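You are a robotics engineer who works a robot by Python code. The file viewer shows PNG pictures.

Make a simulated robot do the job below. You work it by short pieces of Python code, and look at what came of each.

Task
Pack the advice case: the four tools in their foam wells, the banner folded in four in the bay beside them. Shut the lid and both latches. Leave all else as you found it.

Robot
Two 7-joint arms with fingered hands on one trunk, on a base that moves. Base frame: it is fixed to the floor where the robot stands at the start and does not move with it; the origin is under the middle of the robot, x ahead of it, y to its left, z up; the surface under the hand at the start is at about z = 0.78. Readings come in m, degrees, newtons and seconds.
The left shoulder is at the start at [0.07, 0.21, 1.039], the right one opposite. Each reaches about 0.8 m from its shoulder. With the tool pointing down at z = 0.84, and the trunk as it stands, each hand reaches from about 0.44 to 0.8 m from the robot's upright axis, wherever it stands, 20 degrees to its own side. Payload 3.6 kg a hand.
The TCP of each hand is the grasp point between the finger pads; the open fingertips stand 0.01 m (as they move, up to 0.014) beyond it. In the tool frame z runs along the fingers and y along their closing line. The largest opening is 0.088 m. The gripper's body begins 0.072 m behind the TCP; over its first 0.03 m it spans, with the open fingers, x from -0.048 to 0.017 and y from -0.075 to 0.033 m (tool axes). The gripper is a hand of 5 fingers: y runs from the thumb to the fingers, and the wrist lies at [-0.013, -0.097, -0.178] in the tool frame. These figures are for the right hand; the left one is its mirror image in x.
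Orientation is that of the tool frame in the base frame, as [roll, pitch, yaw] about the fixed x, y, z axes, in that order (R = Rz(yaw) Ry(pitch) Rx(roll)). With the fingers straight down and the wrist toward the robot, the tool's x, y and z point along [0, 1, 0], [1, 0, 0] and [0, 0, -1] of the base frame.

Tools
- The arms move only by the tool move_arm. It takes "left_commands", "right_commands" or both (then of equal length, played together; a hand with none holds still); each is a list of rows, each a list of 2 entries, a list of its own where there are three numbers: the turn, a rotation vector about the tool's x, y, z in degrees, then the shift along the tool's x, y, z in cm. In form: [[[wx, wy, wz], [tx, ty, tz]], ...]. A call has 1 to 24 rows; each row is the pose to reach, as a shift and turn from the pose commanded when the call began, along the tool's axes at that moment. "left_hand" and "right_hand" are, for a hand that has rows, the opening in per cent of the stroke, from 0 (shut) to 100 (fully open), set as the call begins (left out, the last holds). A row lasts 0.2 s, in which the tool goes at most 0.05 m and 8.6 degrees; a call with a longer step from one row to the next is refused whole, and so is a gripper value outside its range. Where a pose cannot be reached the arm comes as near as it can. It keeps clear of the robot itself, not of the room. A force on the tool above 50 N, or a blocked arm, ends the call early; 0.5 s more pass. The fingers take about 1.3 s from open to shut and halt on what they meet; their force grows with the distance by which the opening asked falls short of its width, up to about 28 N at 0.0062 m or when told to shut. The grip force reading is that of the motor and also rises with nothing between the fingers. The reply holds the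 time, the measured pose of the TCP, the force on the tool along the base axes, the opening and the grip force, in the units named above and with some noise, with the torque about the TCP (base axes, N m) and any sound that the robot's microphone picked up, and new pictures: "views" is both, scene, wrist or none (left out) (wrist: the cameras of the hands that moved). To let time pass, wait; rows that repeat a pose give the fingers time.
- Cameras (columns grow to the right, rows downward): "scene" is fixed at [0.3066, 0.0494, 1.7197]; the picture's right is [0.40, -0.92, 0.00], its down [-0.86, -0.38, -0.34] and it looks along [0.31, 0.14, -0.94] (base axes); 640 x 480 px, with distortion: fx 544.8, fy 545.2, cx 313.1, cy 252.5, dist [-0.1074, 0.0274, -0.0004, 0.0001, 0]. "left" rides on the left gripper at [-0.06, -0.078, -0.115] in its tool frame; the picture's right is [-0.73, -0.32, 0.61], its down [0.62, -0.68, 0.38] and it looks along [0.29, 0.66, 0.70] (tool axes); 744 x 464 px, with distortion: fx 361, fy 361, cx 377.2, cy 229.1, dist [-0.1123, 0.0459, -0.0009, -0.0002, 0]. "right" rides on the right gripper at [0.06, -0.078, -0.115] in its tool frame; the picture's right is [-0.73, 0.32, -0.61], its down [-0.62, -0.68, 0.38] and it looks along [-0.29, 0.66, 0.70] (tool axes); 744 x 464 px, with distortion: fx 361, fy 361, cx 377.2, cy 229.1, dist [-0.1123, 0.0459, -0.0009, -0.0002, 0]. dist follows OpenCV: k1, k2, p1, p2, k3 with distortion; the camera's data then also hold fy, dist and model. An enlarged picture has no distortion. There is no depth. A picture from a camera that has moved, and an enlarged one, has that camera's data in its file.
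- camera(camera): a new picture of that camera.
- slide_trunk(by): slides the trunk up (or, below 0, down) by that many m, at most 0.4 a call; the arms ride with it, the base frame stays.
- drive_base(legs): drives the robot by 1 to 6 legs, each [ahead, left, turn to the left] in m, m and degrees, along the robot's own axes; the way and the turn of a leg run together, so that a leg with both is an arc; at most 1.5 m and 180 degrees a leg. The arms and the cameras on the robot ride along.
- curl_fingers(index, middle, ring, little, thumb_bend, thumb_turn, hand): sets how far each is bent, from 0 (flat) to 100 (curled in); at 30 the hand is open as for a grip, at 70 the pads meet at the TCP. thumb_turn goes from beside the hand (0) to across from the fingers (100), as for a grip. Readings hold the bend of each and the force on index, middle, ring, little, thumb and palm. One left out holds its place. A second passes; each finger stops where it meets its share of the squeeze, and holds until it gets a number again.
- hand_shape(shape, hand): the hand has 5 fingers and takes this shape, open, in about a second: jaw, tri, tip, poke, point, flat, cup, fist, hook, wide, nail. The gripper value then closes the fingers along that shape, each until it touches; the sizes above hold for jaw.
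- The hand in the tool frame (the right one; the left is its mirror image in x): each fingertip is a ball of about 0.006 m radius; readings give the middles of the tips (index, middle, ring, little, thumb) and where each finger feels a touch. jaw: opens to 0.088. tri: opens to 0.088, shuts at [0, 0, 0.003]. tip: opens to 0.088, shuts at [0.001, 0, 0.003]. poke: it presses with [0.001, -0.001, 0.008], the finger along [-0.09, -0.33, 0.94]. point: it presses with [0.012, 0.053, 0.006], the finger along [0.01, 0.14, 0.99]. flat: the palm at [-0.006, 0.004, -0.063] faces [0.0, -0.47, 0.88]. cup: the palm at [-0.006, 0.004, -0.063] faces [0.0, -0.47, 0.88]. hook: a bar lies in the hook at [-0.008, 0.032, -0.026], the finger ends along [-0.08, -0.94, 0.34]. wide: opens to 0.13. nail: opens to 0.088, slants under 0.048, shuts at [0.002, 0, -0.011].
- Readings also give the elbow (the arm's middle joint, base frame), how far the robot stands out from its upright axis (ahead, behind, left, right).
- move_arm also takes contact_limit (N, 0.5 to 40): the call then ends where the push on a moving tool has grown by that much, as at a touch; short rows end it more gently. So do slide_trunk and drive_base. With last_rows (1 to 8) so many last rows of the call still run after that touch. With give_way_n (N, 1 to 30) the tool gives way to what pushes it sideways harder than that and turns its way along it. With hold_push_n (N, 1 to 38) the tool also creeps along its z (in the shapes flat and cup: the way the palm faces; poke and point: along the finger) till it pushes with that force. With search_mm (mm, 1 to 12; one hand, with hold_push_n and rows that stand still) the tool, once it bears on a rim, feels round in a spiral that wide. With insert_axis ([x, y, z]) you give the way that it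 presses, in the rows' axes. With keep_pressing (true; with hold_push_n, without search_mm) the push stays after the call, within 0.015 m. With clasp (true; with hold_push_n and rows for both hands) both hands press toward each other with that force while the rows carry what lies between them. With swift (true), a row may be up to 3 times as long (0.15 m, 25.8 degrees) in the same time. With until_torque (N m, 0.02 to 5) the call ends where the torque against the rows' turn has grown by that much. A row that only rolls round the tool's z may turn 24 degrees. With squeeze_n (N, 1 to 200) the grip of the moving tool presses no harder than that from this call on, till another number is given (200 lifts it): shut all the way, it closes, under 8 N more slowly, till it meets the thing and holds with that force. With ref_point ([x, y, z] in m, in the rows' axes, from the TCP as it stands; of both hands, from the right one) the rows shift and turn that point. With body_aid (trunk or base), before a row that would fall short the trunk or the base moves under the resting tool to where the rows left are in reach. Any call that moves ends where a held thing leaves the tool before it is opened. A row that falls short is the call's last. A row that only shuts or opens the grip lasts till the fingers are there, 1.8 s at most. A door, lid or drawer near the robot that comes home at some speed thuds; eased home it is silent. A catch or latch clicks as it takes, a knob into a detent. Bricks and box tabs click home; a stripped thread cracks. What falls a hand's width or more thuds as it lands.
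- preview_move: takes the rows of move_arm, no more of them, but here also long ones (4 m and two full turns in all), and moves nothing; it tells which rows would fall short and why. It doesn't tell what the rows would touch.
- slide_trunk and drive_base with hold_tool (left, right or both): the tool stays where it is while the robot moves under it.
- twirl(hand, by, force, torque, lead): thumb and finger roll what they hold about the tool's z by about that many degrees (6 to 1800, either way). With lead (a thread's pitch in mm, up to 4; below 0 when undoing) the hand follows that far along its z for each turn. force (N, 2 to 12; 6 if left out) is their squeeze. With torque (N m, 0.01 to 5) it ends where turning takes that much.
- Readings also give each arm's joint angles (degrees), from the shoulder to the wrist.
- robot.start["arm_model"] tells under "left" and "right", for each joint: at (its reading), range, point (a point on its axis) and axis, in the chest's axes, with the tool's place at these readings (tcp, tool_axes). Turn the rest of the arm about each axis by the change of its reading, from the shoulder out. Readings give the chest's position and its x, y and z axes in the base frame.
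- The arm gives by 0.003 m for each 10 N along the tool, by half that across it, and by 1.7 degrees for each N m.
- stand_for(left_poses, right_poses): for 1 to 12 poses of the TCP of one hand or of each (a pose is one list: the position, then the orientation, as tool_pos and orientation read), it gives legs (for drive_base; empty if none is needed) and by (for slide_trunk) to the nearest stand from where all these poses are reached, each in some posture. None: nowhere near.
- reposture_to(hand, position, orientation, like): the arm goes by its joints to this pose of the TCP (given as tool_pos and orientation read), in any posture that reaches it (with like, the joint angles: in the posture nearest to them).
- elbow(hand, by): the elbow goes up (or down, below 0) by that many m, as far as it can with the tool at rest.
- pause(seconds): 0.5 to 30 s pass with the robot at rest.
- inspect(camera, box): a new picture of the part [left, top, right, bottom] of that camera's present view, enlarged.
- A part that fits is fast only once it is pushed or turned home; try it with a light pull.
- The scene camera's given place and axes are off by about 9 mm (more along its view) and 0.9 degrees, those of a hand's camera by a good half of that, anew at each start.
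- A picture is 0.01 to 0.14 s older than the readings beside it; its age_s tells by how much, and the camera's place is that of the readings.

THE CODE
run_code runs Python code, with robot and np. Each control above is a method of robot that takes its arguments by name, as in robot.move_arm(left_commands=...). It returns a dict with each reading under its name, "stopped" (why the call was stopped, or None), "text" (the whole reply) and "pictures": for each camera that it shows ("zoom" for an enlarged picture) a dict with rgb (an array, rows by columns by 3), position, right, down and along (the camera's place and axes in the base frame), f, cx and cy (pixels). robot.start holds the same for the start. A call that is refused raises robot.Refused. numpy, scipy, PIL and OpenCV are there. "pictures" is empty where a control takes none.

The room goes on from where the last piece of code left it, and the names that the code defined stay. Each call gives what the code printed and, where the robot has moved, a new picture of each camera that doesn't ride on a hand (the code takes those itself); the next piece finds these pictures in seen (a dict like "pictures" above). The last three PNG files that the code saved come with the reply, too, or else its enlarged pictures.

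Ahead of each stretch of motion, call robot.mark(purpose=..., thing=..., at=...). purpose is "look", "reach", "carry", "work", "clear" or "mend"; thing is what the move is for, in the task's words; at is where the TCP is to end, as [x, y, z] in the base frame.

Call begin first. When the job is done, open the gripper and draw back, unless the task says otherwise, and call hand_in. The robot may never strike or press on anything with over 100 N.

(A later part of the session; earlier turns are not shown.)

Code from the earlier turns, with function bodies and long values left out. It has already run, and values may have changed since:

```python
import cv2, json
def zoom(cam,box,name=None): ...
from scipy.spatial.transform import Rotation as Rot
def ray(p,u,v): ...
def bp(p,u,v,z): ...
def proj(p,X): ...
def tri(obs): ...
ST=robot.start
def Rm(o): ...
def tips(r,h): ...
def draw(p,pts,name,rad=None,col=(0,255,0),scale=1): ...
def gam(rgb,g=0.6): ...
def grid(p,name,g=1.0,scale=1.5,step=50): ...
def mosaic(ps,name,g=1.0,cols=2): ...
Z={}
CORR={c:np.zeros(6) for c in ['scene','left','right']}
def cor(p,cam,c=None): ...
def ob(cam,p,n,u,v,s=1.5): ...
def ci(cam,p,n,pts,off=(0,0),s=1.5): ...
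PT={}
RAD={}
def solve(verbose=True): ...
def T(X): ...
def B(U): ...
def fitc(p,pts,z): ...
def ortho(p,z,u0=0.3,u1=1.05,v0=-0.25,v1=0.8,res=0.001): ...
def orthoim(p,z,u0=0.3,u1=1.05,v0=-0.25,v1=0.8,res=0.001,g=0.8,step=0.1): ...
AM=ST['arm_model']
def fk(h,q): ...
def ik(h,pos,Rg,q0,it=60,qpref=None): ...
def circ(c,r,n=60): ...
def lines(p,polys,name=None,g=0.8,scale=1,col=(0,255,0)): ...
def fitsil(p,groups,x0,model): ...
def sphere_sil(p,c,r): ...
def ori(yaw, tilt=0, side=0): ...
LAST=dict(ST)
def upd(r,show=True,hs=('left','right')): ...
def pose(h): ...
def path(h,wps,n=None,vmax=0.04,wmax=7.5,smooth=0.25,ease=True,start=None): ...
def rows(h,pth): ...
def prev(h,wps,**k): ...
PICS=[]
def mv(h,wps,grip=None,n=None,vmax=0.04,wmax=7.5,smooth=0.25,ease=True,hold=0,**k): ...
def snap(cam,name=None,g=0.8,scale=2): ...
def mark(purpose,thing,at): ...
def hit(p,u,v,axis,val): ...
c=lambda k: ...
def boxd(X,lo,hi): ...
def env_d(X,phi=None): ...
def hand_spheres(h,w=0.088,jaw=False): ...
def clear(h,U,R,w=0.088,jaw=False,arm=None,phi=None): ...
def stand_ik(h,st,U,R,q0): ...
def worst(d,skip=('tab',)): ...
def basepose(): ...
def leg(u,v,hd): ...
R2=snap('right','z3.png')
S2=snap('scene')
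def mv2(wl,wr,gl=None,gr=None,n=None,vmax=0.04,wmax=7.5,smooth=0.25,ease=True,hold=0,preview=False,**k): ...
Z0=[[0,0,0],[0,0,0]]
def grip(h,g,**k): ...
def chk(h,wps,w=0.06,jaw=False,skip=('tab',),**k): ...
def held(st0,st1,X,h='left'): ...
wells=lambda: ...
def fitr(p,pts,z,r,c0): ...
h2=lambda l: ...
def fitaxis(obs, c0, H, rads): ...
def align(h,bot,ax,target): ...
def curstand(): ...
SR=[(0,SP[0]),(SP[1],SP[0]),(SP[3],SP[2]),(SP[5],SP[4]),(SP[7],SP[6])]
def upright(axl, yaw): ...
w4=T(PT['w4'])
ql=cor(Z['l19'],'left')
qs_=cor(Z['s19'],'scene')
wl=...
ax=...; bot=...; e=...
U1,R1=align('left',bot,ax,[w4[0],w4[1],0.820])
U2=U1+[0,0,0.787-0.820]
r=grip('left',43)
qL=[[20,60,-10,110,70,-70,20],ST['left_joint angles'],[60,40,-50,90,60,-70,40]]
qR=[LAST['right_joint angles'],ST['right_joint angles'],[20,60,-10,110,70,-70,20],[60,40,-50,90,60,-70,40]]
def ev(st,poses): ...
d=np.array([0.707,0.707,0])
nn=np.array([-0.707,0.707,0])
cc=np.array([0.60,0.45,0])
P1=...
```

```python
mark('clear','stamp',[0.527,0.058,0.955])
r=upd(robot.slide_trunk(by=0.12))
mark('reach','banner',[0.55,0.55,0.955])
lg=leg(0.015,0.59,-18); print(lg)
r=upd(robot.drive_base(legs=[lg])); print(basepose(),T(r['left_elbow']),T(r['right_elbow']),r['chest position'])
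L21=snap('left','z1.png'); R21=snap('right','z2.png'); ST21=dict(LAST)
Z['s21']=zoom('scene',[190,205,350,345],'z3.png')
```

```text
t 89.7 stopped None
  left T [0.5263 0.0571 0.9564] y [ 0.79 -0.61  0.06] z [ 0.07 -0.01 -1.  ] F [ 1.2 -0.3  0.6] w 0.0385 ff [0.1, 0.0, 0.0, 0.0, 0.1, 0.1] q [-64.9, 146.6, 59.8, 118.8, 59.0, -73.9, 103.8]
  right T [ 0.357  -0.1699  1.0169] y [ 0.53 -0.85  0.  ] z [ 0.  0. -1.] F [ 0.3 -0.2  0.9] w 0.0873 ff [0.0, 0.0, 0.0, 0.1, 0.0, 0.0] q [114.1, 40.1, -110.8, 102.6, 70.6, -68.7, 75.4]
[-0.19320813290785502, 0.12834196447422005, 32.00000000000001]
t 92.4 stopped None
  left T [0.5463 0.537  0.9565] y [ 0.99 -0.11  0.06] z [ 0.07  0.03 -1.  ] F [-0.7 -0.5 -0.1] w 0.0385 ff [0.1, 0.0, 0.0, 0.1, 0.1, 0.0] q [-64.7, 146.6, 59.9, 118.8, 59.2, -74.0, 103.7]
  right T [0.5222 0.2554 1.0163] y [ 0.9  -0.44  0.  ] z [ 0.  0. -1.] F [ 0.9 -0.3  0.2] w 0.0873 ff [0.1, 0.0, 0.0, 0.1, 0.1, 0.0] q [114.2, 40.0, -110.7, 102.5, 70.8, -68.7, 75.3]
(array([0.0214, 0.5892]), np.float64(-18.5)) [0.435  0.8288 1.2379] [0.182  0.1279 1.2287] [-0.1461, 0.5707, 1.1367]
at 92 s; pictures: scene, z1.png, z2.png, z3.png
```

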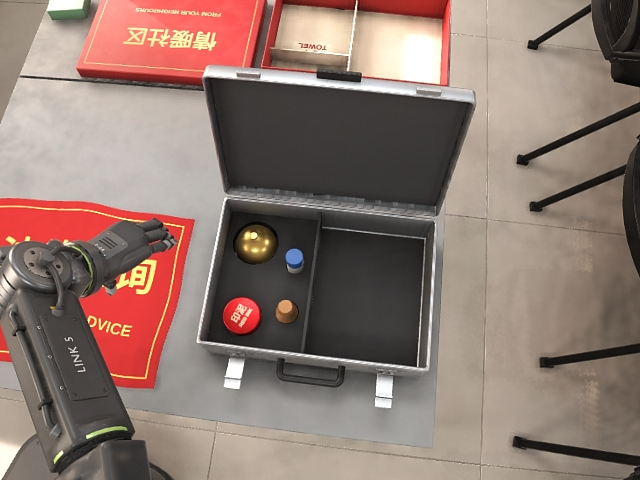

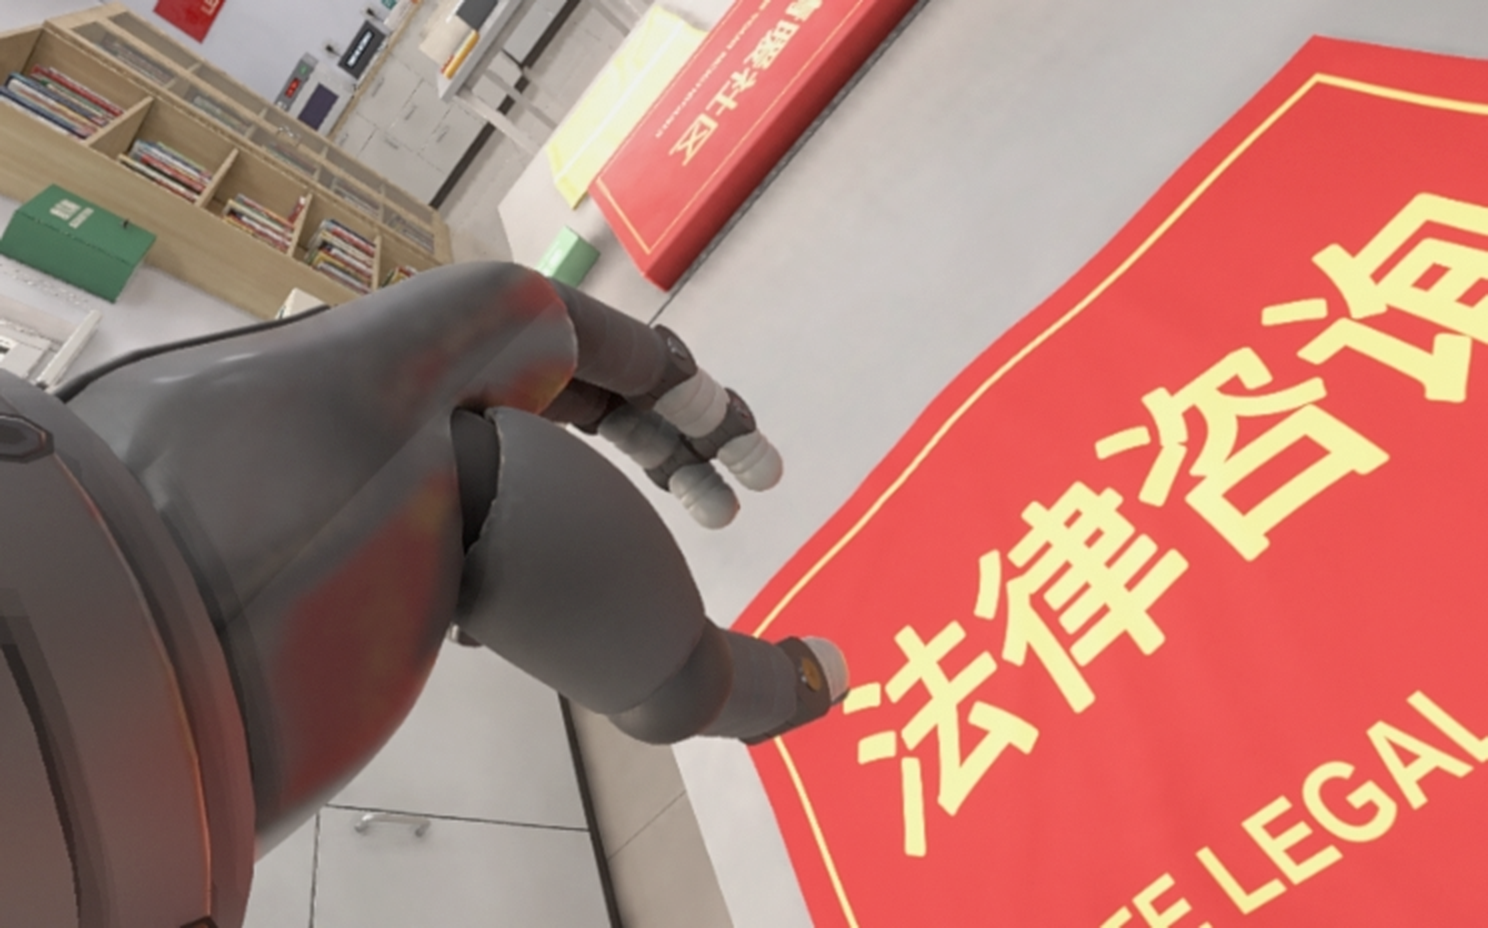

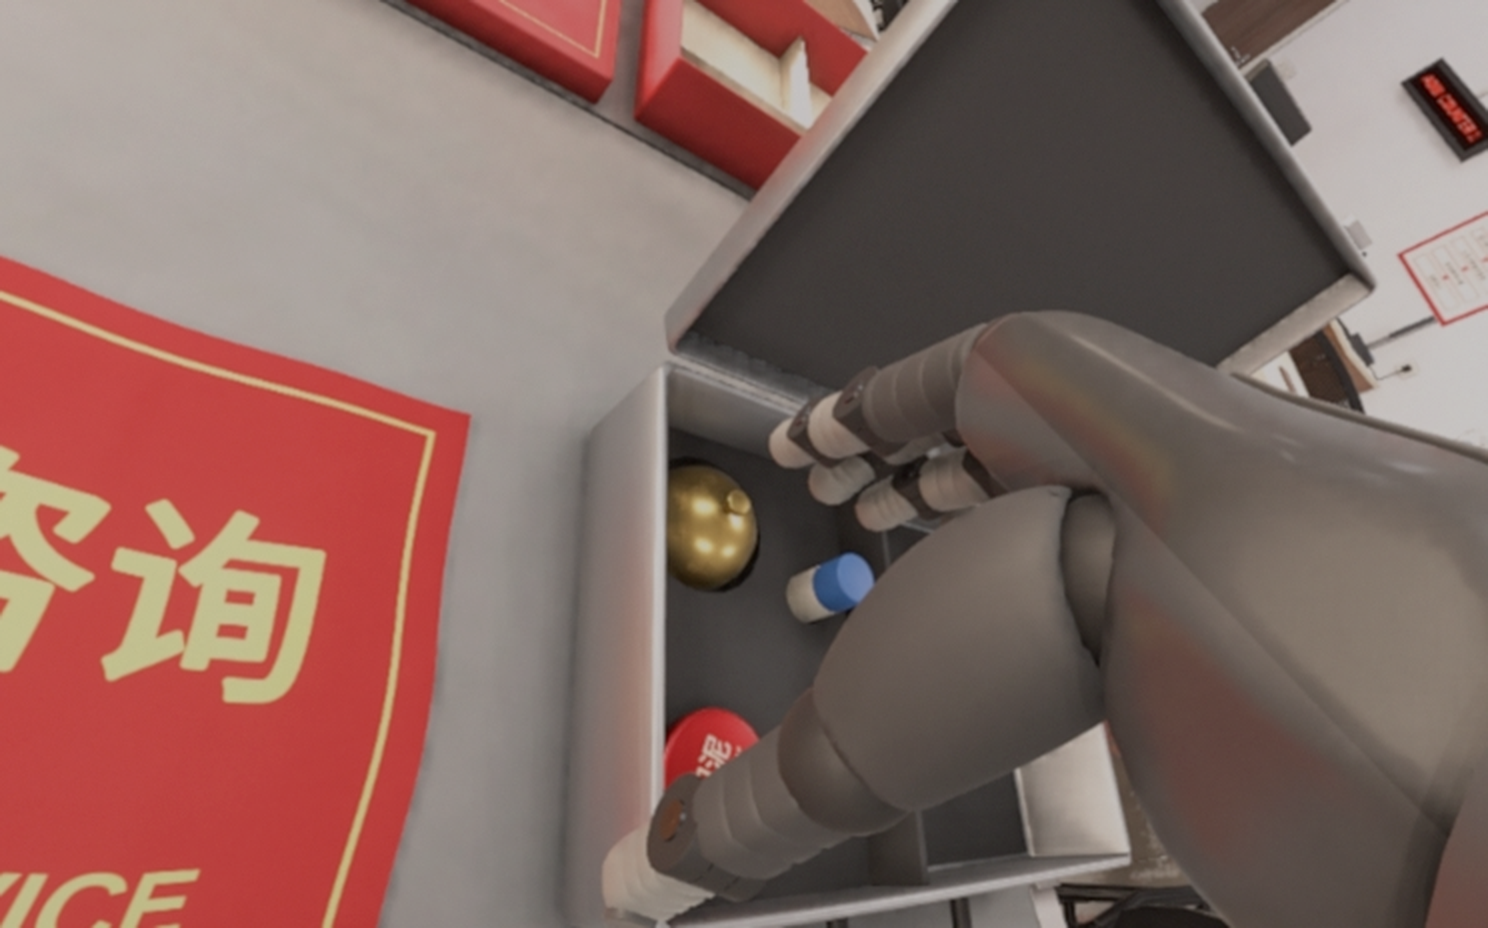

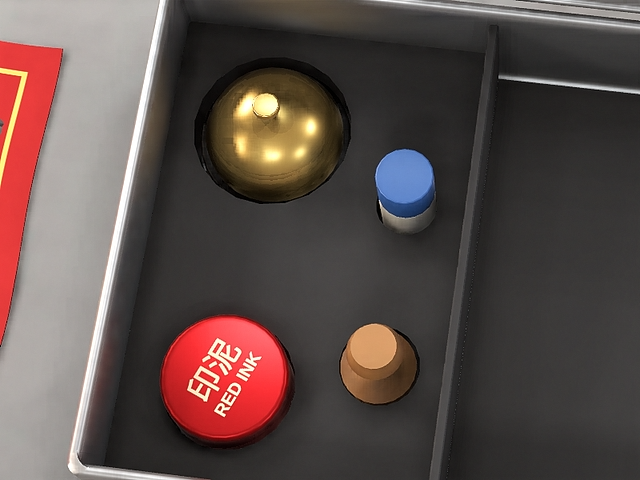

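```python
ob('right',R21,'banBR',470/2,415/2,1); ob('right',R21,'yelBR',433/2,434/2,1); ob('left',L21,'banBR',1314/2,36/2,1.5); ob('left',L21,'yelBR',1318/2,76/2,1.5)
ob('right',R2,'bayBR',591/2,125/2,1.5)
solve(False); print(CORR); print(T(PT['banBR']),T(PT['bayBR']),T(PT['bayBL']),PT['bellb'][2])
a=orthoim(cor(L21,'left'),0.781,0.34,0.74,0.22,0.74,0.0007,step=0.05); b=orthoim(cor(R21,'right'),0.781,0.34,0.74,0.22,0.74,0.0007,step=0.05)
mosaic([a,b],'z1.png')
```

```text
{'scene': array([-0.006 , -0.0168,  0.0027, -0.0075, -0.0136,  0.0072]), 'left': array([-0.0063,  0.0056,  0.0011, -0.0012,  0.005 , -0.0008]), 'right': array([ 0.0025,  0.0026, -0.0022,  0.0006, -0.0046,  0.0058])}
[0.6883 0.2574 0.7811] [ 0.696  -0.1721  0.7909] [0.6955 0.0164 0.7908] 0.7791086346383549
at 92 s; pictures: z1.png
```

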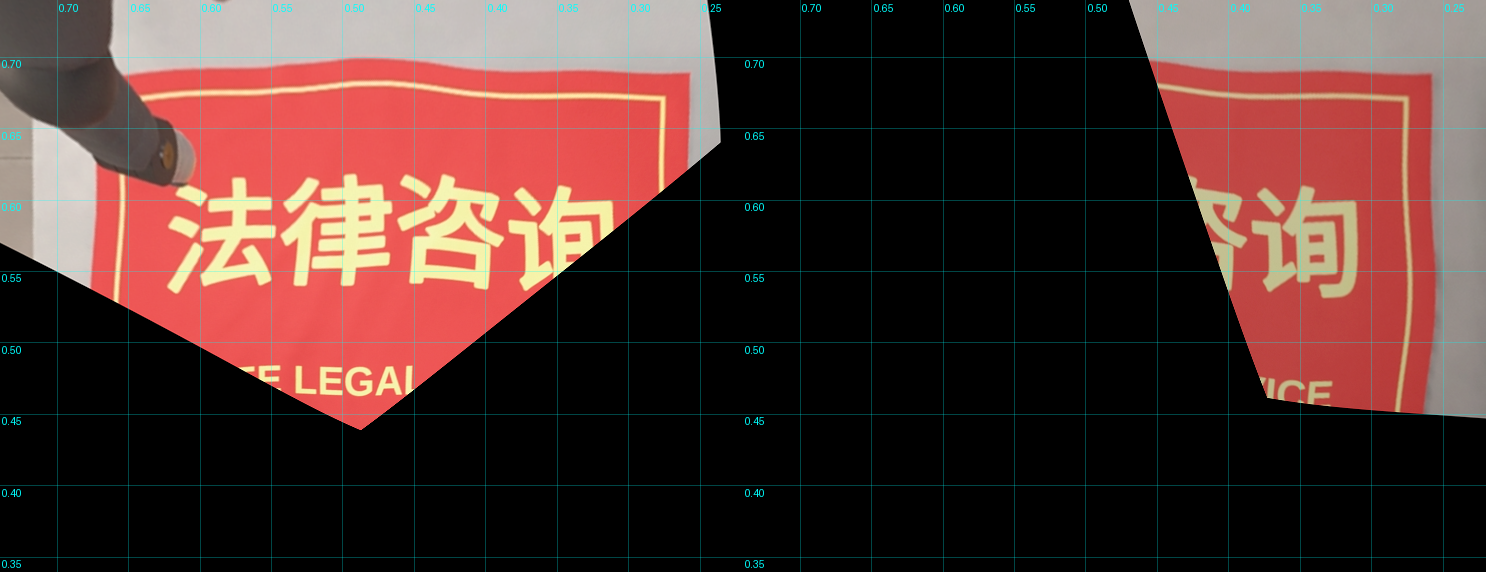

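```python
PL=np.array([0.529,0.653,0]); PR=np.array([0.531,0.279,0]); zz=lambda z:np.array([0,0,z])
WL=[(PL+zz(0.88),ori(-5)),(PL+zz(0.80),ori(-5))]; WR=[(PR+zz(0.88),ori(3)),(PR+zz(0.80),ori(3))]
mv2(WL,WR,preview=True)
```

```text
every row is in reach
left fingertips at the last pose, as now bent (base frame): [[0.348, 0.774, 0.797], [0.345, 0.789, 0.797], [0.312, 0.795, 0.847], [0.309, 0.804, 0.852], [0.296, 0.771, 0.798]]
right fingertips at the last pose, as now bent (base frame): [[0.473, 0.441, 0.799], [0.479, 0.428, 0.798], [0.484, 0.415, 0.801], [0.486, 0.402, 0.817], [0.382, 0.403, 0.8]]
at 92 s; pictures: scene
```

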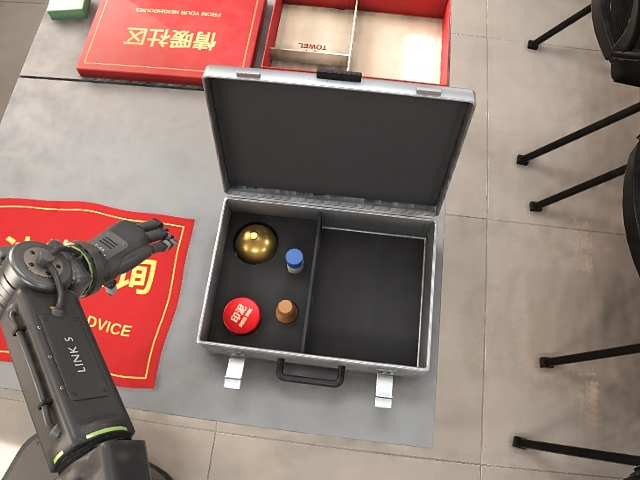

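```python
mark('reach','banner',PL+zz(0.79))
r=upd(robot.hand_shape(shape='tri',hand='right'),show=False)
r=mv2(WL,WR,gl=57,gr=57); print(T(r['left_elbow']),T(r['right_elbow']),r['left_fingertips'],r['right_fingertips'])
L22=snap('left'); R22=snap('right'); ST22=dict(LAST)
def dn(P): P=P.copy(); P[:,2]=0.783; return P
draw(cor(L22,'left'),dn(tips(ST22,'left')[[0,1,4]]),'z1.png',0.003,scale=2); draw(cor(R22,'right'),dn(tips(ST22,'right')[[0,1,4]]),'z2.png',0.003,scale=2)
a=orthoim(cor(L22,'left'),0.782,0.40,0.72,0.48,0.74,0.0005,step=0.05); b=orthoim(cor(R22,'right'),0.782,0.40,0.72,0.22,0.48,0.0005,step=0.05)
mosaic([a,b],'z3.png')
```

```text
t 95.3 stopped None
  left T [0.5287 0.6529 0.7984] y [ 1.   -0.09  0.  ] z [-0. -0. -1.] F [ 0.2 -0.3 -1. ] w 0.0478 ff [0.0, 0.0, 0.1, 0.0, 0.0, 0.0] q [-66.2, 145.1, 24.1, 123.9, 28.5, -53.7, 132.6]
  right T [0.5299 0.2819 0.8002] y [ 1.    0.05 -0.  ] z [-0.    0.01 -1.  ] F [-0.3 -0.6  0.6] w 0.0503 ff [0.0, 0.1, 0.0, 0.0, 0.0, 0.1] q [88.6, 37.5, -116.7, 92.7, 52.3, -35.9, 58.4]
   ["left joints allow a turn about the tool's z of: [100.0, 0.0]", "right joints allow a turn about the tool's z of: [110.0, -10.0]"]
[0.4421 0.8482 1.2169] [0.2111 0.1295 1.1145] [[-0.0067, 0.0297, 0.0031], [0.007, 0.0311, 0.0029], [0.0211, -0.0059, -0.0469], [0.0302, -0.007, -0.0523], [0.0016, -0.0309, 0.0019]] [[0.0065, 0.0316, 0.0039], [-0.0065, 0.0315, 0.0029], [-0.0203, -0.0059, -0.0463], [-0.0306, -0.0068, -0.0517], [0.0002, -0.0308, 0.0029]]
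at 95 s; pictures: scene, z1.png, z2.png, z3.png
```

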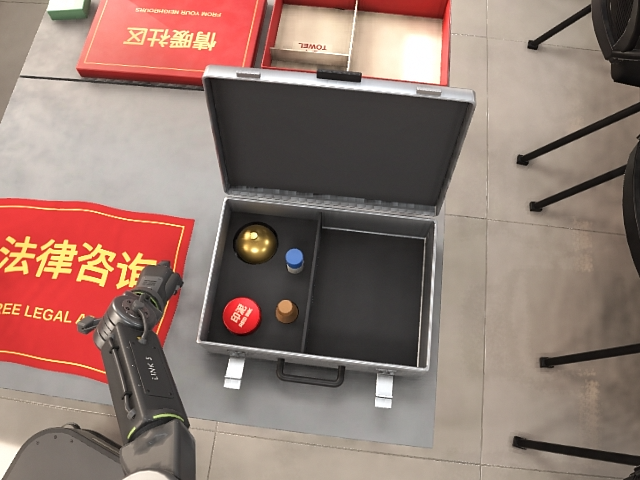

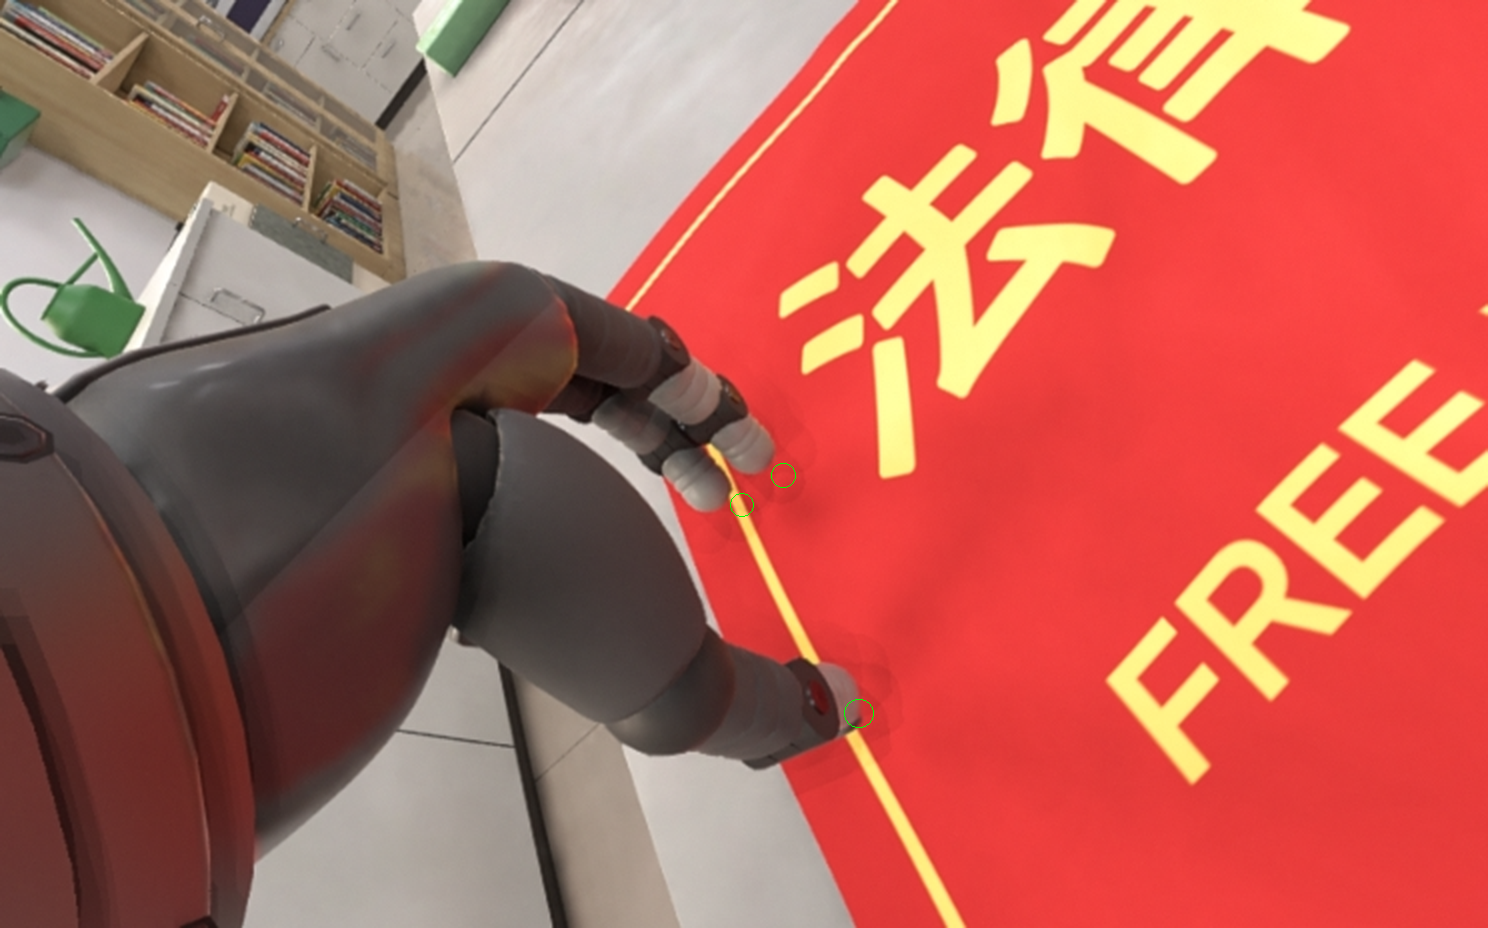

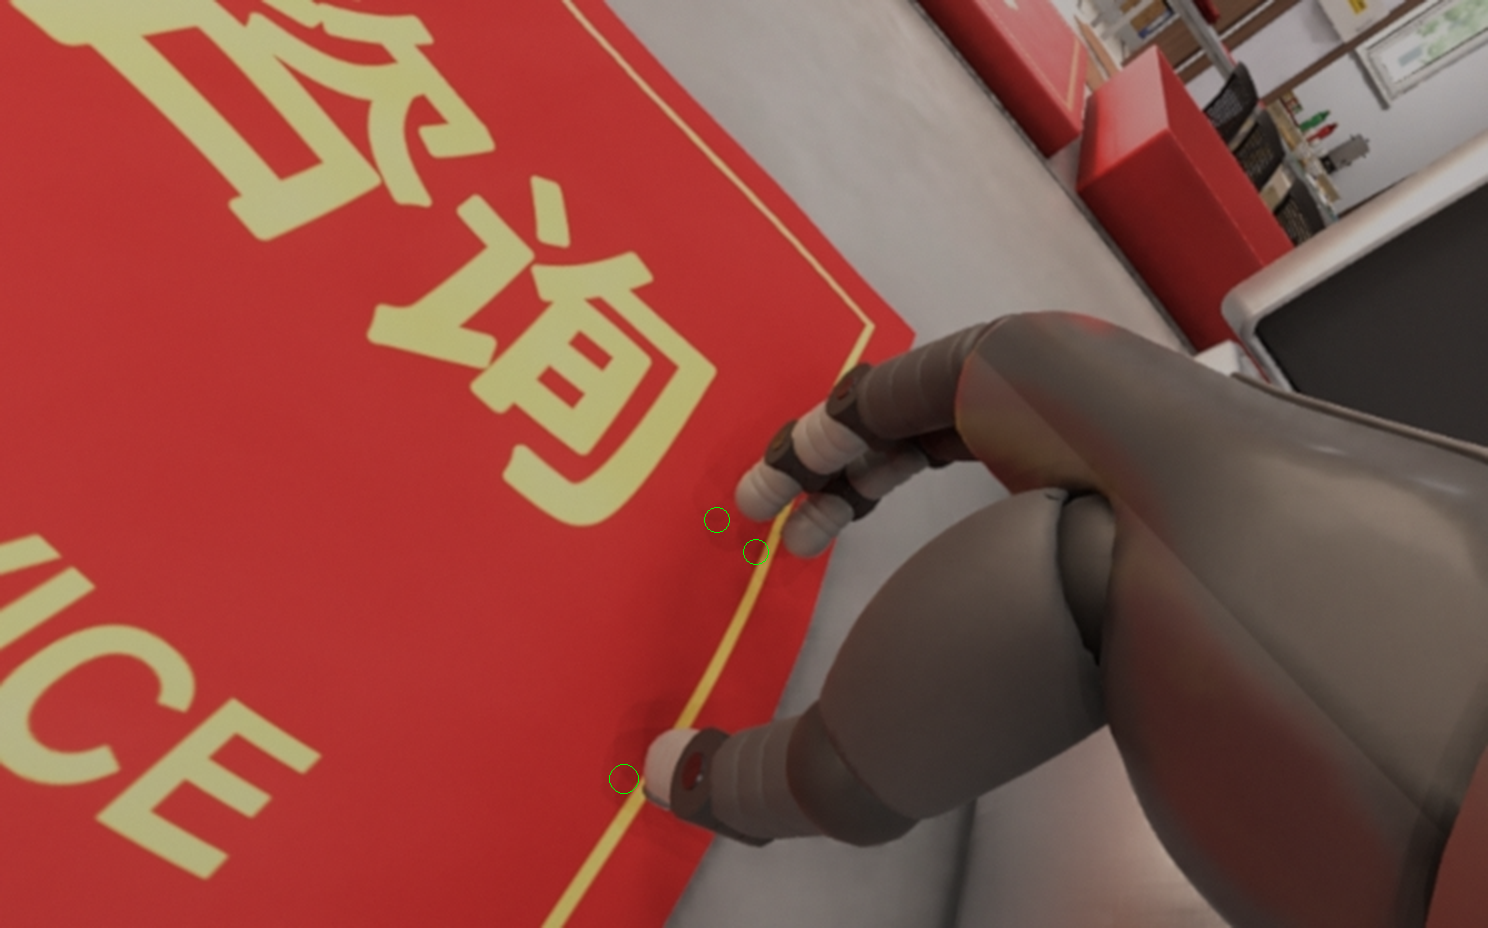

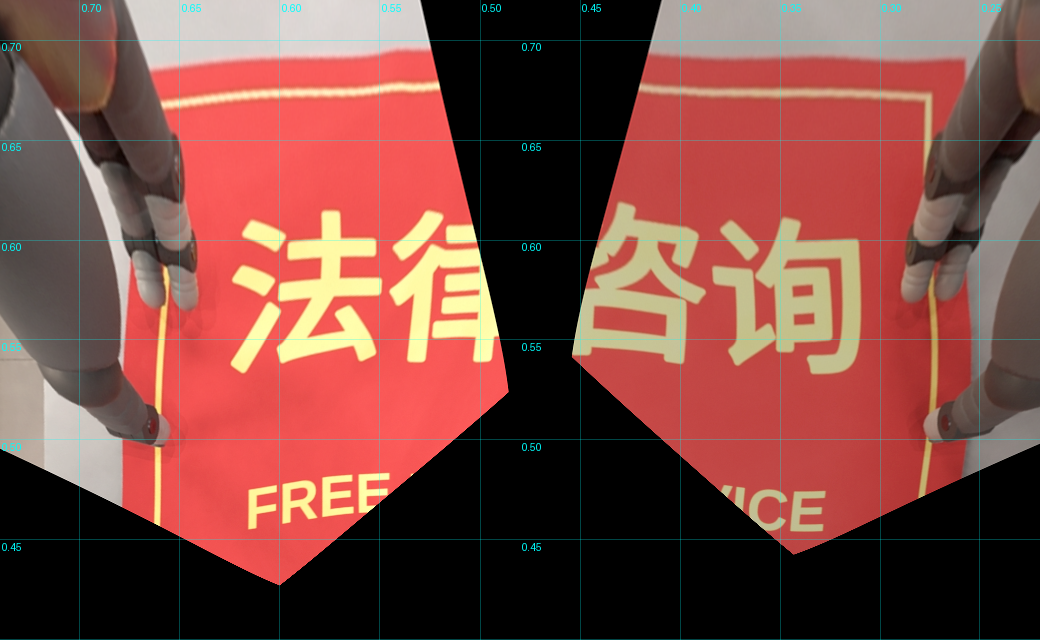

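```python
mv2([(PL+zz(0.782),ori(-5))],[(PR+zz(0.782),ori(3))],preview=True,vmax=0.005)
c0=(PL+PR)/2; hl=np.linalg.norm(PL-PR)/2; print(c0,hl)
def pair(c,beta,z,hl,tilt=0,twl=-5,twr=3):
    d=np.array([np.cos(np.radians(beta)),np.sin(np.radians(beta)),0]); c=np.r_[c[:2],z]
    return (c+hl*d,ori(beta-90+twl,tilt)),(c-hl*d,ori(beta-90+twr,tilt))
cc=np.array([0.59,0.45,0]); nn=np.array([-0.707,0.707,0])
K=[pair(c0,90,0.88,hl),pair(c0,88,0.975,hl),pair(cc-0.095*nn,45,0.965,hl,10,-2,8),pair(cc+0.085*nn,45,0.803,hl,25,-2,8)]
print([k[0][0] for k in K],[k[1][0] for k in K])
mv2([k[0] for k in K],[k[1] for k in K],preview=True,n=24)
```

```text
left hand would fall short: row 3, 4, 5 (row 3: joint 1, 2 at its end (1 is at the shoulder); short by 0.006 m and 0.0 degrees; another posture of the arm reaches the last pose; with body_aid the robot looks for a place from which the rows are in reach)
left fingertips at the last pose, as now bent (base frame): [[0.353, 0.775, 0.78], [0.352, 0.789, 0.78], [0.313, 0.795, 0.83], [0.31, 0.804, 0.835], [0.292, 0.771, 0.781]]
right fingertips at the last pose, as now bent (base frame): [[0.458, 0.434, 0.779], [0.462, 0.421, 0.78], [0.432, 0.397, 0.829], [0.434, 0.387, 0.835], [0.402, 0.407, 0.779]]
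[0.53  0.466 0.   ] 0.18700267377767624
[array([0.53 , 0.653, 0.88 ]), array([0.5365, 0.6529, 0.975 ]), array([0.7894, 0.5151, 0.965 ]), array([0.6621, 0.6423, 0.803 ])] [array([0.53 , 0.279, 0.88 ]), array([0.5235, 0.2791, 0.975 ]), array([0.5249, 0.2506, 0.965 ]), array([0.3977, 0.3779, 0.803 ])]
left hand would fall short: row 14, 15, 16, 17, 18, 19, 20, 21, 22, 23, 24 (row 14: joint 1, 2 at its end (1 is at the shoulder); short by 0.026 m and 4.0 degrees; another posture of the arm reaches the last pose; with body_aid the robot looks for a place from which the rows are in reach)
right hand would fall short: row 21, 22, 23, 24 (row 21: joint 3, 6 at its end (1 is at the shoulder); short by 0.01 m and 1.0 degrees; another posture of the arm reaches the last pose; with body_aid the robot looks for a place from which the rows are in reach)
left fingertips at the last pose, as now bent (base frame): [[0.474, 0.783, 0.814], [0.482, 0.795, 0.815], [0.442, 0.835, 0.844], [0.444, 0.844, 0.848], [0.43, 0.819, 0.789]]
right fingertips at the last pose, as now bent (base frame): [[0.305, 0.471, 0.812], [0.3, 0.458, 0.813], [0.244, 0.465, 0.842], [0.238, 0.456, 0.847], [0.25, 0.484, 0.787]]
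at 95 s; pictures: scene
```

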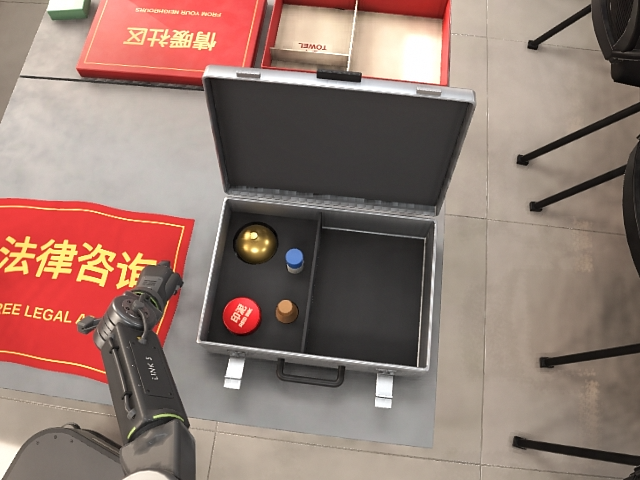

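```python
def selfmotion(h,q0,sign,steps=60):
    q=np.array(q0,float); p0,Rr,_,_=fk(h,q); out=[]; prevn=None; rg=np.array(AM[h]['range'])
    for k in range(steps):
        p,R,pts,axs=fk(h,q); J=np.r_[np.cross(axs,p-pts).T,0.2*axs.T]
        n=np.linalg.svd(J)[2][-1]
        if prevn is None:
            dz=(fk(h,q+n)[2][3]-pts[3])[2]; n=n*np.sign(dz)*sign
        elif n@prevn<0: n=-n
        prevn=n; q=q+4*n
        for _ in range(3):
            p,R,pts,axs=fk(h,q); J=np.r_[np.cross(axs,p-pts).T,0.2*axs.T]; e=np.r_[p0-p,0.2*cv2.Rodrigues(Rr@R.T)[0].ravel()]; q=q+np.degrees(np.linalg.pinv(J)@e)
        out.append((q.copy(),pts[3][2]+LAST['chest position'][2],min((q-rg[:,0]).min(),(rg[:,1]-q).min())))
    return out
for q_,z,m in selfmotion('left',LAST['left_joint angles'],-1)[::3]: print(q_.round(0),round(z,3),round(m,1))
```

```text
[-67. 143.  26. 124.  29. -55. 130.] 1.209 -1.3
[-71. 138.  32. 124.  29. -58. 123.] 1.188 -5.3
[-76. 133.  39. 124.  30. -61. 117.] 1.167 -10.2
[-82. 129.  47. 124.  30. -64. 111.] 1.146 -15.9
[-88. 126.  55. 124.  29. -66. 106.] 1.125 -22.2
[-95. 123.  63. 124.  29. -69. 102.] 1.106 -28.9
[-102.  122.   71.  124.   28.  -71.   98.] 1.088 -36.0
[-109.  121.   80.  124.   27.  -73.   94.] 1.071 -43.3
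[-117.  120.   88.  124.   26.  -74.   91.] 1.054 -50.6
[-124.  121.   97.  124.   25.  -76.   87.] 1.038 -58.0
[-131.  121.  105.  124.   24.  -78.   83.] 1.021 -65.3
[-138.  123.  114.  124.   23.  -79.   79.] 1.003 -72.4
[-145.  125.  122.  124.   22.  -81.   75.] 0.984 -79.3
[-152.  127.  130.  124.   20.  -83.   70.] 0.964 -85.9
[-158.  131.  138.  124.   18.  -85.   65.] 0.943 -91.8
[-163.  136.  145.  124.   15.  -86.   59.] 0.921 -97.1
[-168.  141.  152.  124.   12.  -88.   53.] 0.9 -101.5
[-171.  147.  158.  124.    9.  -89.   46.] 0.879 -105.0
[-174.  154.  163.  124.    6.  -90.   39.] 0.862 -107.7
[-176.  160.  168.  124.    2.  -91.   31.] 0.847 -109.7
at 95 s; pictures: none, as the robot has not moved
```

```python
print('cabinet foot',T(bp(cor(L21,'left'),590/2,800/2,0)),T(bp(cor(L22,'left'),530/2,780/2,0)))
st=curstand(); print(st)
q_a,e,_=stand_ik('left',st,PL+zz(0.88),ori(-5),LAST['left_joint angles']); print(q_a.round(0),e)
for seed in ([60,60,-90,124,25,-75,90],[80,50,-110,124,28,-70,100],[30,55,-45,124,25,-78,70]):
    q_b,e,arm=stand_ik('left',st,PL+zz(0.86),ori(-5),seed); print(q_b.round(0),round(e,4),arm[1])
    Rb=Rot.from_euler('z',st[2],degrees=True).as_matrix()
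    print(np.array([Rb@fk('left',q_a+(q_b-q_a)*t)[0]+[st[0],st[1],st[3]] for t in np.linspace(0,1,7)]).round(2).tolist())
```

```text
cabinet foot [1.2613 1.6183 0.    ] [1.1275 1.6287 0.    ]
(np.float64(0.02077370135715738), np.float64(0.5910119560785992), np.float64(-18.5), np.float64(1.1343))
[-49. 145.  22. 130.  42. -50. 124.] 3.4859270977563296e-06
[ 70.  62. -88. 128.  36. -80.  87.] 0.0 [0.3852 0.9598 1.0782]
[[0.53, 0.65, 0.88], [0.58, 0.79, 0.93], [0.57, 0.88, 0.94], [0.55, 0.89, 0.9], [0.54, 0.84, 0.86], [0.53, 0.74, 0.84], [0.53, 0.65, 0.86]]
[  88.   60. -109.  128.   38.  -74.   94.] 0.0002 [0.3972 0.9525 1.1205]
[[0.53, 0.65, 0.88], [0.58, 0.81, 0.94], [0.56, 0.9, 0.94], [0.54, 0.89, 0.89], [0.53, 0.82, 0.85], [0.53, 0.72, 0.84], [0.53, 0.65, 0.86]]
[ 70.  62. -88. 128.  36. -80.  86.] 0.0002 [0.385  0.96   1.0779]
[[0.53, 0.65, 0.88], [0.58, 0.79, 0.93], [0.57, 0.88, 0.94], [0.55, 0.89, 0.9], [0.54, 0.84, 0.86], [0.53, 0.74, 0.84], [0.53, 0.65, 0.86]]
at 95 s; pictures: none, as the robot has not moved
```

```python
def eul(R): return [float(x) for x in Rot.from_matrix(R).as_euler('xyz',degrees=True)]
mark('mend','banner',PL+zz(0.85))
r=mv('left',[(PL+zz(0.87),ori(-5))])
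try:
    r=upd(robot.reposture_to(hand='left',position=[float(x) for x in B(PL+zz(0.85))],orientation=eul(ori(-5)),like=[85,60,-105,128,37,-75,92])); print(T(r['left_elbow']))
except robot.Refused as e: print('refused',e)
```

```text
t 96.3 stopped None
  left T [0.5304 0.6531 0.872 ] y [ 1.   -0.09  0.  ] z [-0. -0. -1.] F [0.9 0.3 0.3] w 0.0478 ff [0.0, 0.1, 0.0, 0.0, 0.1, 0.0] q [-55.0, 137.6, 28.2, 129.8, 41.2, -55.5, 118.3]
   ["left joints allow a turn about the tool's z of: [150.0, -40.0]"]
t 100.0 stopped None
  left T [0.5298 0.6529 0.8507] y [ 1.   -0.08 -0.  ] z [-0.  0. -1.] F [-1.   0.3 -0.6] w 0.0478 ff [0.1, 0.0, 0.1, 0.0, 0.1, 0.0] q [79.7, 61.3, -101.0, 128.4, 35.4, -76.0, 92.2]
  right T [0.5311 0.2818 0.8   ] y [ 1.    0.05 -0.  ] z [-0.    0.01 -1.  ] F [ 0.6 -0.2  0.3] w 0.0503 ff [0.1, 0.0, 0.1, 0.0, 0.1, 0.0] q [88.6, 37.3, -116.9, 92.5, 52.3, -35.7, 58.6]
[0.392  0.9596 1.0974]
at 100 s; pictures: scene
```

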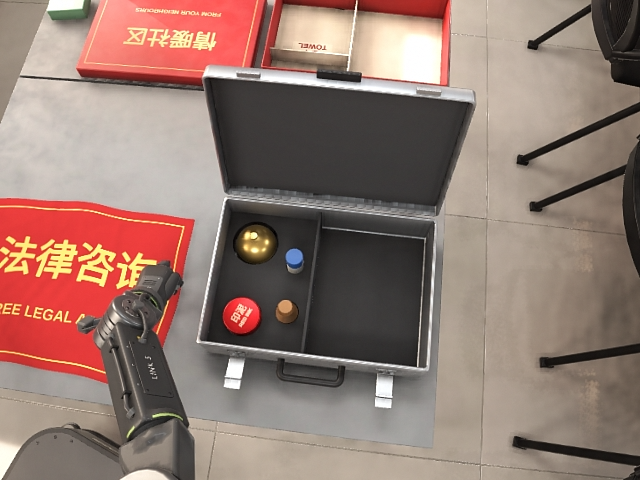

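```python
def pv2(K,n=24):
    a={h+'_commands':rows(h,path(h,[k[i] for k in K],n)) for i,h in enumerate(('left','right'))}
    t=robot.preview_move(**a)['text'].split('\n'); return [l[:150] for l in t if 'fingertips' not in l]
for cu,cv,beta,t0,t1,twr in [(0.61,0.45,45,10,20,8),(0.61,0.45,50,10,20,10),(0.62,0.44,50,15,15,12),(0.62,0.45,55,10,20,8),(0.60,0.44,50,10,10,12)]:
    cc=np.array([cu,cv,0]); nn=np.array([-np.sin(np.radians(beta)),np.cos(np.radians(beta)),0])
    K=[pair(c0,90,0.785,hl),pair(c0,88,0.975,hl),pair(cc-0.095*nn,beta,0.965,hl,t0,-2,twr),pair(cc+0.085*nn,beta,0.803,hl,t1,-2,twr)]
    print(cu,cv,beta,t0,t1,pv2(K))
```

```text
0.61 0.45 45 10 20 ['right hand would fall short: row 23, 24 (row 23: joint 3, 6 at its end (1 is at the shoulder); short by 0.021 m and 1.0 degrees; another posture of th']
0.61 0.45 50 10 20 ['right hand would fall short: row 23, 24 (row 23: joint 3, 6 at its end (1 is at the shoulder); short by 0.011 m and 1.0 degrees; another posture of th']
0.62 0.44 50 15 15 ['every row is in reach']
0.62 0.45 55 10 20 ['every row is in reach']
0.6 0.44 50 10 10 ['every row is in reach']
at 100 s; pictures: scene
```

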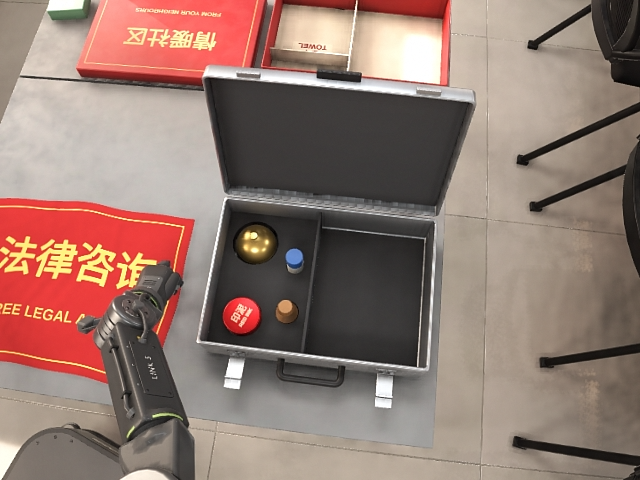

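```python
mark('reach','banner',PL+zz(0.79))
r=mv2([(PL+zz(0.795),ori(-5))],[(PR+zz(0.795),ori(3))],vmax=0.02)
mark('work','banner',PL+zz(0.79))
r=upd(robot.move_arm(left_commands=[Z0]*5,right_commands=[Z0]*5,hold_push_n=5)); print(r['left_fingertips'],r['right_fingertips'])
```

```text
t 101.3 stopped None
  left T [0.5287 0.6528 0.7939] y [ 1.   -0.09 -0.  ] z [-0. -0. -1.] F [-0.7  0.4  0.2] w 0.0478 ff [0.0, 0.0, 0.0, 0.0, 0.0, 0.1] q [72.3, 58.8, -103.1, 123.2, 26.9, -71.3, 95.2]
  right T [0.5309 0.2784 0.7958] y [1.   0.05 0.  ] z [ 0. -0. -1.] F [ 0.2 -0.2  0.1] w 0.0503 ff [0.0, 0.1, 0.0, 0.0, 0.0, 0.0] q [87.7, 37.6, -116.7, 92.2, 50.5, -35.3, 59.2]
   ["left joints allow a turn about the tool's z of: [50.0, -90.0]", "right joints allow a turn about the tool's z of: [110.0, -10.0]"]
t 102.6 stopped None
  left T [0.5282 0.653  0.7901] y [ 1.   -0.09  0.01] z [ 0. -0. -1.] F [0.2 0.3 4. ] w 0.0481 ff [0.1, 0.1, 0.1, 0.0, 0.1, 0.0] q [71.5, 58.5, -103.2, 122.6, 25.6, -71.1, 95.8]
  right T [0.5291 0.2777 0.7902] y [1.   0.05 0.01] z [ 0.01 -0.   -1.  ] F [ 0.9 -1.2  6.9] w 0.0502 ff [0.0, 0.0, 0.0, 0.0, 0.0, 0.1] q [86.8, 37.2, -116.6, 91.2, 50.0, -34.8, 59.3]
   ['left_mean force: [0.3, -0.1, 2.06]', 'right_mean force: [0.18, -0.01, 2.02]', "left joints allow a turn about the tool's z of: [50.0, -90.0]", "right joints allow a turn about the tool's z of: [110.0, -10.0]"]
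[[-0.007, 0.0309, 0.0035], [0.0085, 0.0309, 0.0032], [0.0211, -0.0059, -0.0469], [0.0302, -0.007, -0.0523], [0.0016, -0.0309, 0.0019]] [[0.0065, 0.0316, 0.0039], [-0.0078, 0.0312, 0.0027], [-0.0203, -0.0059, -0.0463], [-0.0306, -0.0068, -0.0517], [0.0002, -0.0308, 0.0029]]
at 103 s; pictures: scene
```

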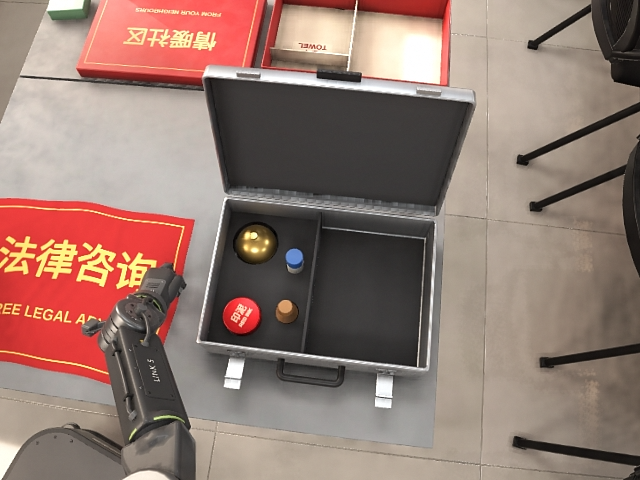

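```python
r=upd(robot.move_arm(left_commands=[Z0]*8,right_commands=[Z0]*8,left_hand=0,right_hand=0,hold_push_n=5,squeeze_n=200)); print(r['left_fingertips'],r['right_fingertips'],r['left_grip_force'],r['right_grip_force'])
L23=snap('left','z1.png'); R23=snap('right','z2.png')
```

```text
t 104.9 stopped None
  left T [0.5285 0.6526 0.7906] y [ 1.   -0.09  0.  ] z [ 0. -0. -1.] F [-1.  -0.   6.9] w 0.0025 ff [0.1, 0.0, 0.0, 0.0, 0.1, 0.1] q [71.4, 58.6, -103.0, 122.6, 25.8, -71.0, 95.8]
  right T [0.53   0.2781 0.7918] y [1.   0.05 0.01] z [ 0.01 -0.   -1.  ] F [-0.1  0.3  6.8] w 0.0 ff [0.0, 0.0, 0.0, 0.0, 0.0, 0.0] q [86.9, 37.3, -116.5, 91.4, 50.1, -34.9, 59.1]
   ['left_mean force: [0.97, -0.14, 5.26]', 'right_mean force: [0.0, 0.18, 5.73]', "left joints allow a turn about the tool's z of: [50.0, -90.0]", "right joints allow a turn about the tool's z of: [110.0, -10.0]"]
[[-0.0068, 0.0033, 0.0043], [0.0075, 0.0057, 0.0032], [0.0211, -0.0059, -0.0469], [0.0302, -0.007, -0.0523], [0.0, -0.0106, 0.0029]] [[0.0081, 0.0002, 0.0031], [-0.0072, 0.002, 0.0041], [-0.0209, -0.0062, -0.0463], [-0.0306, -0.0068, -0.0517], [0.0002, -0.0106, 0.0036]] 0.1 19.5
at 106 s; pictures: scene, z1.png, z2.png
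```

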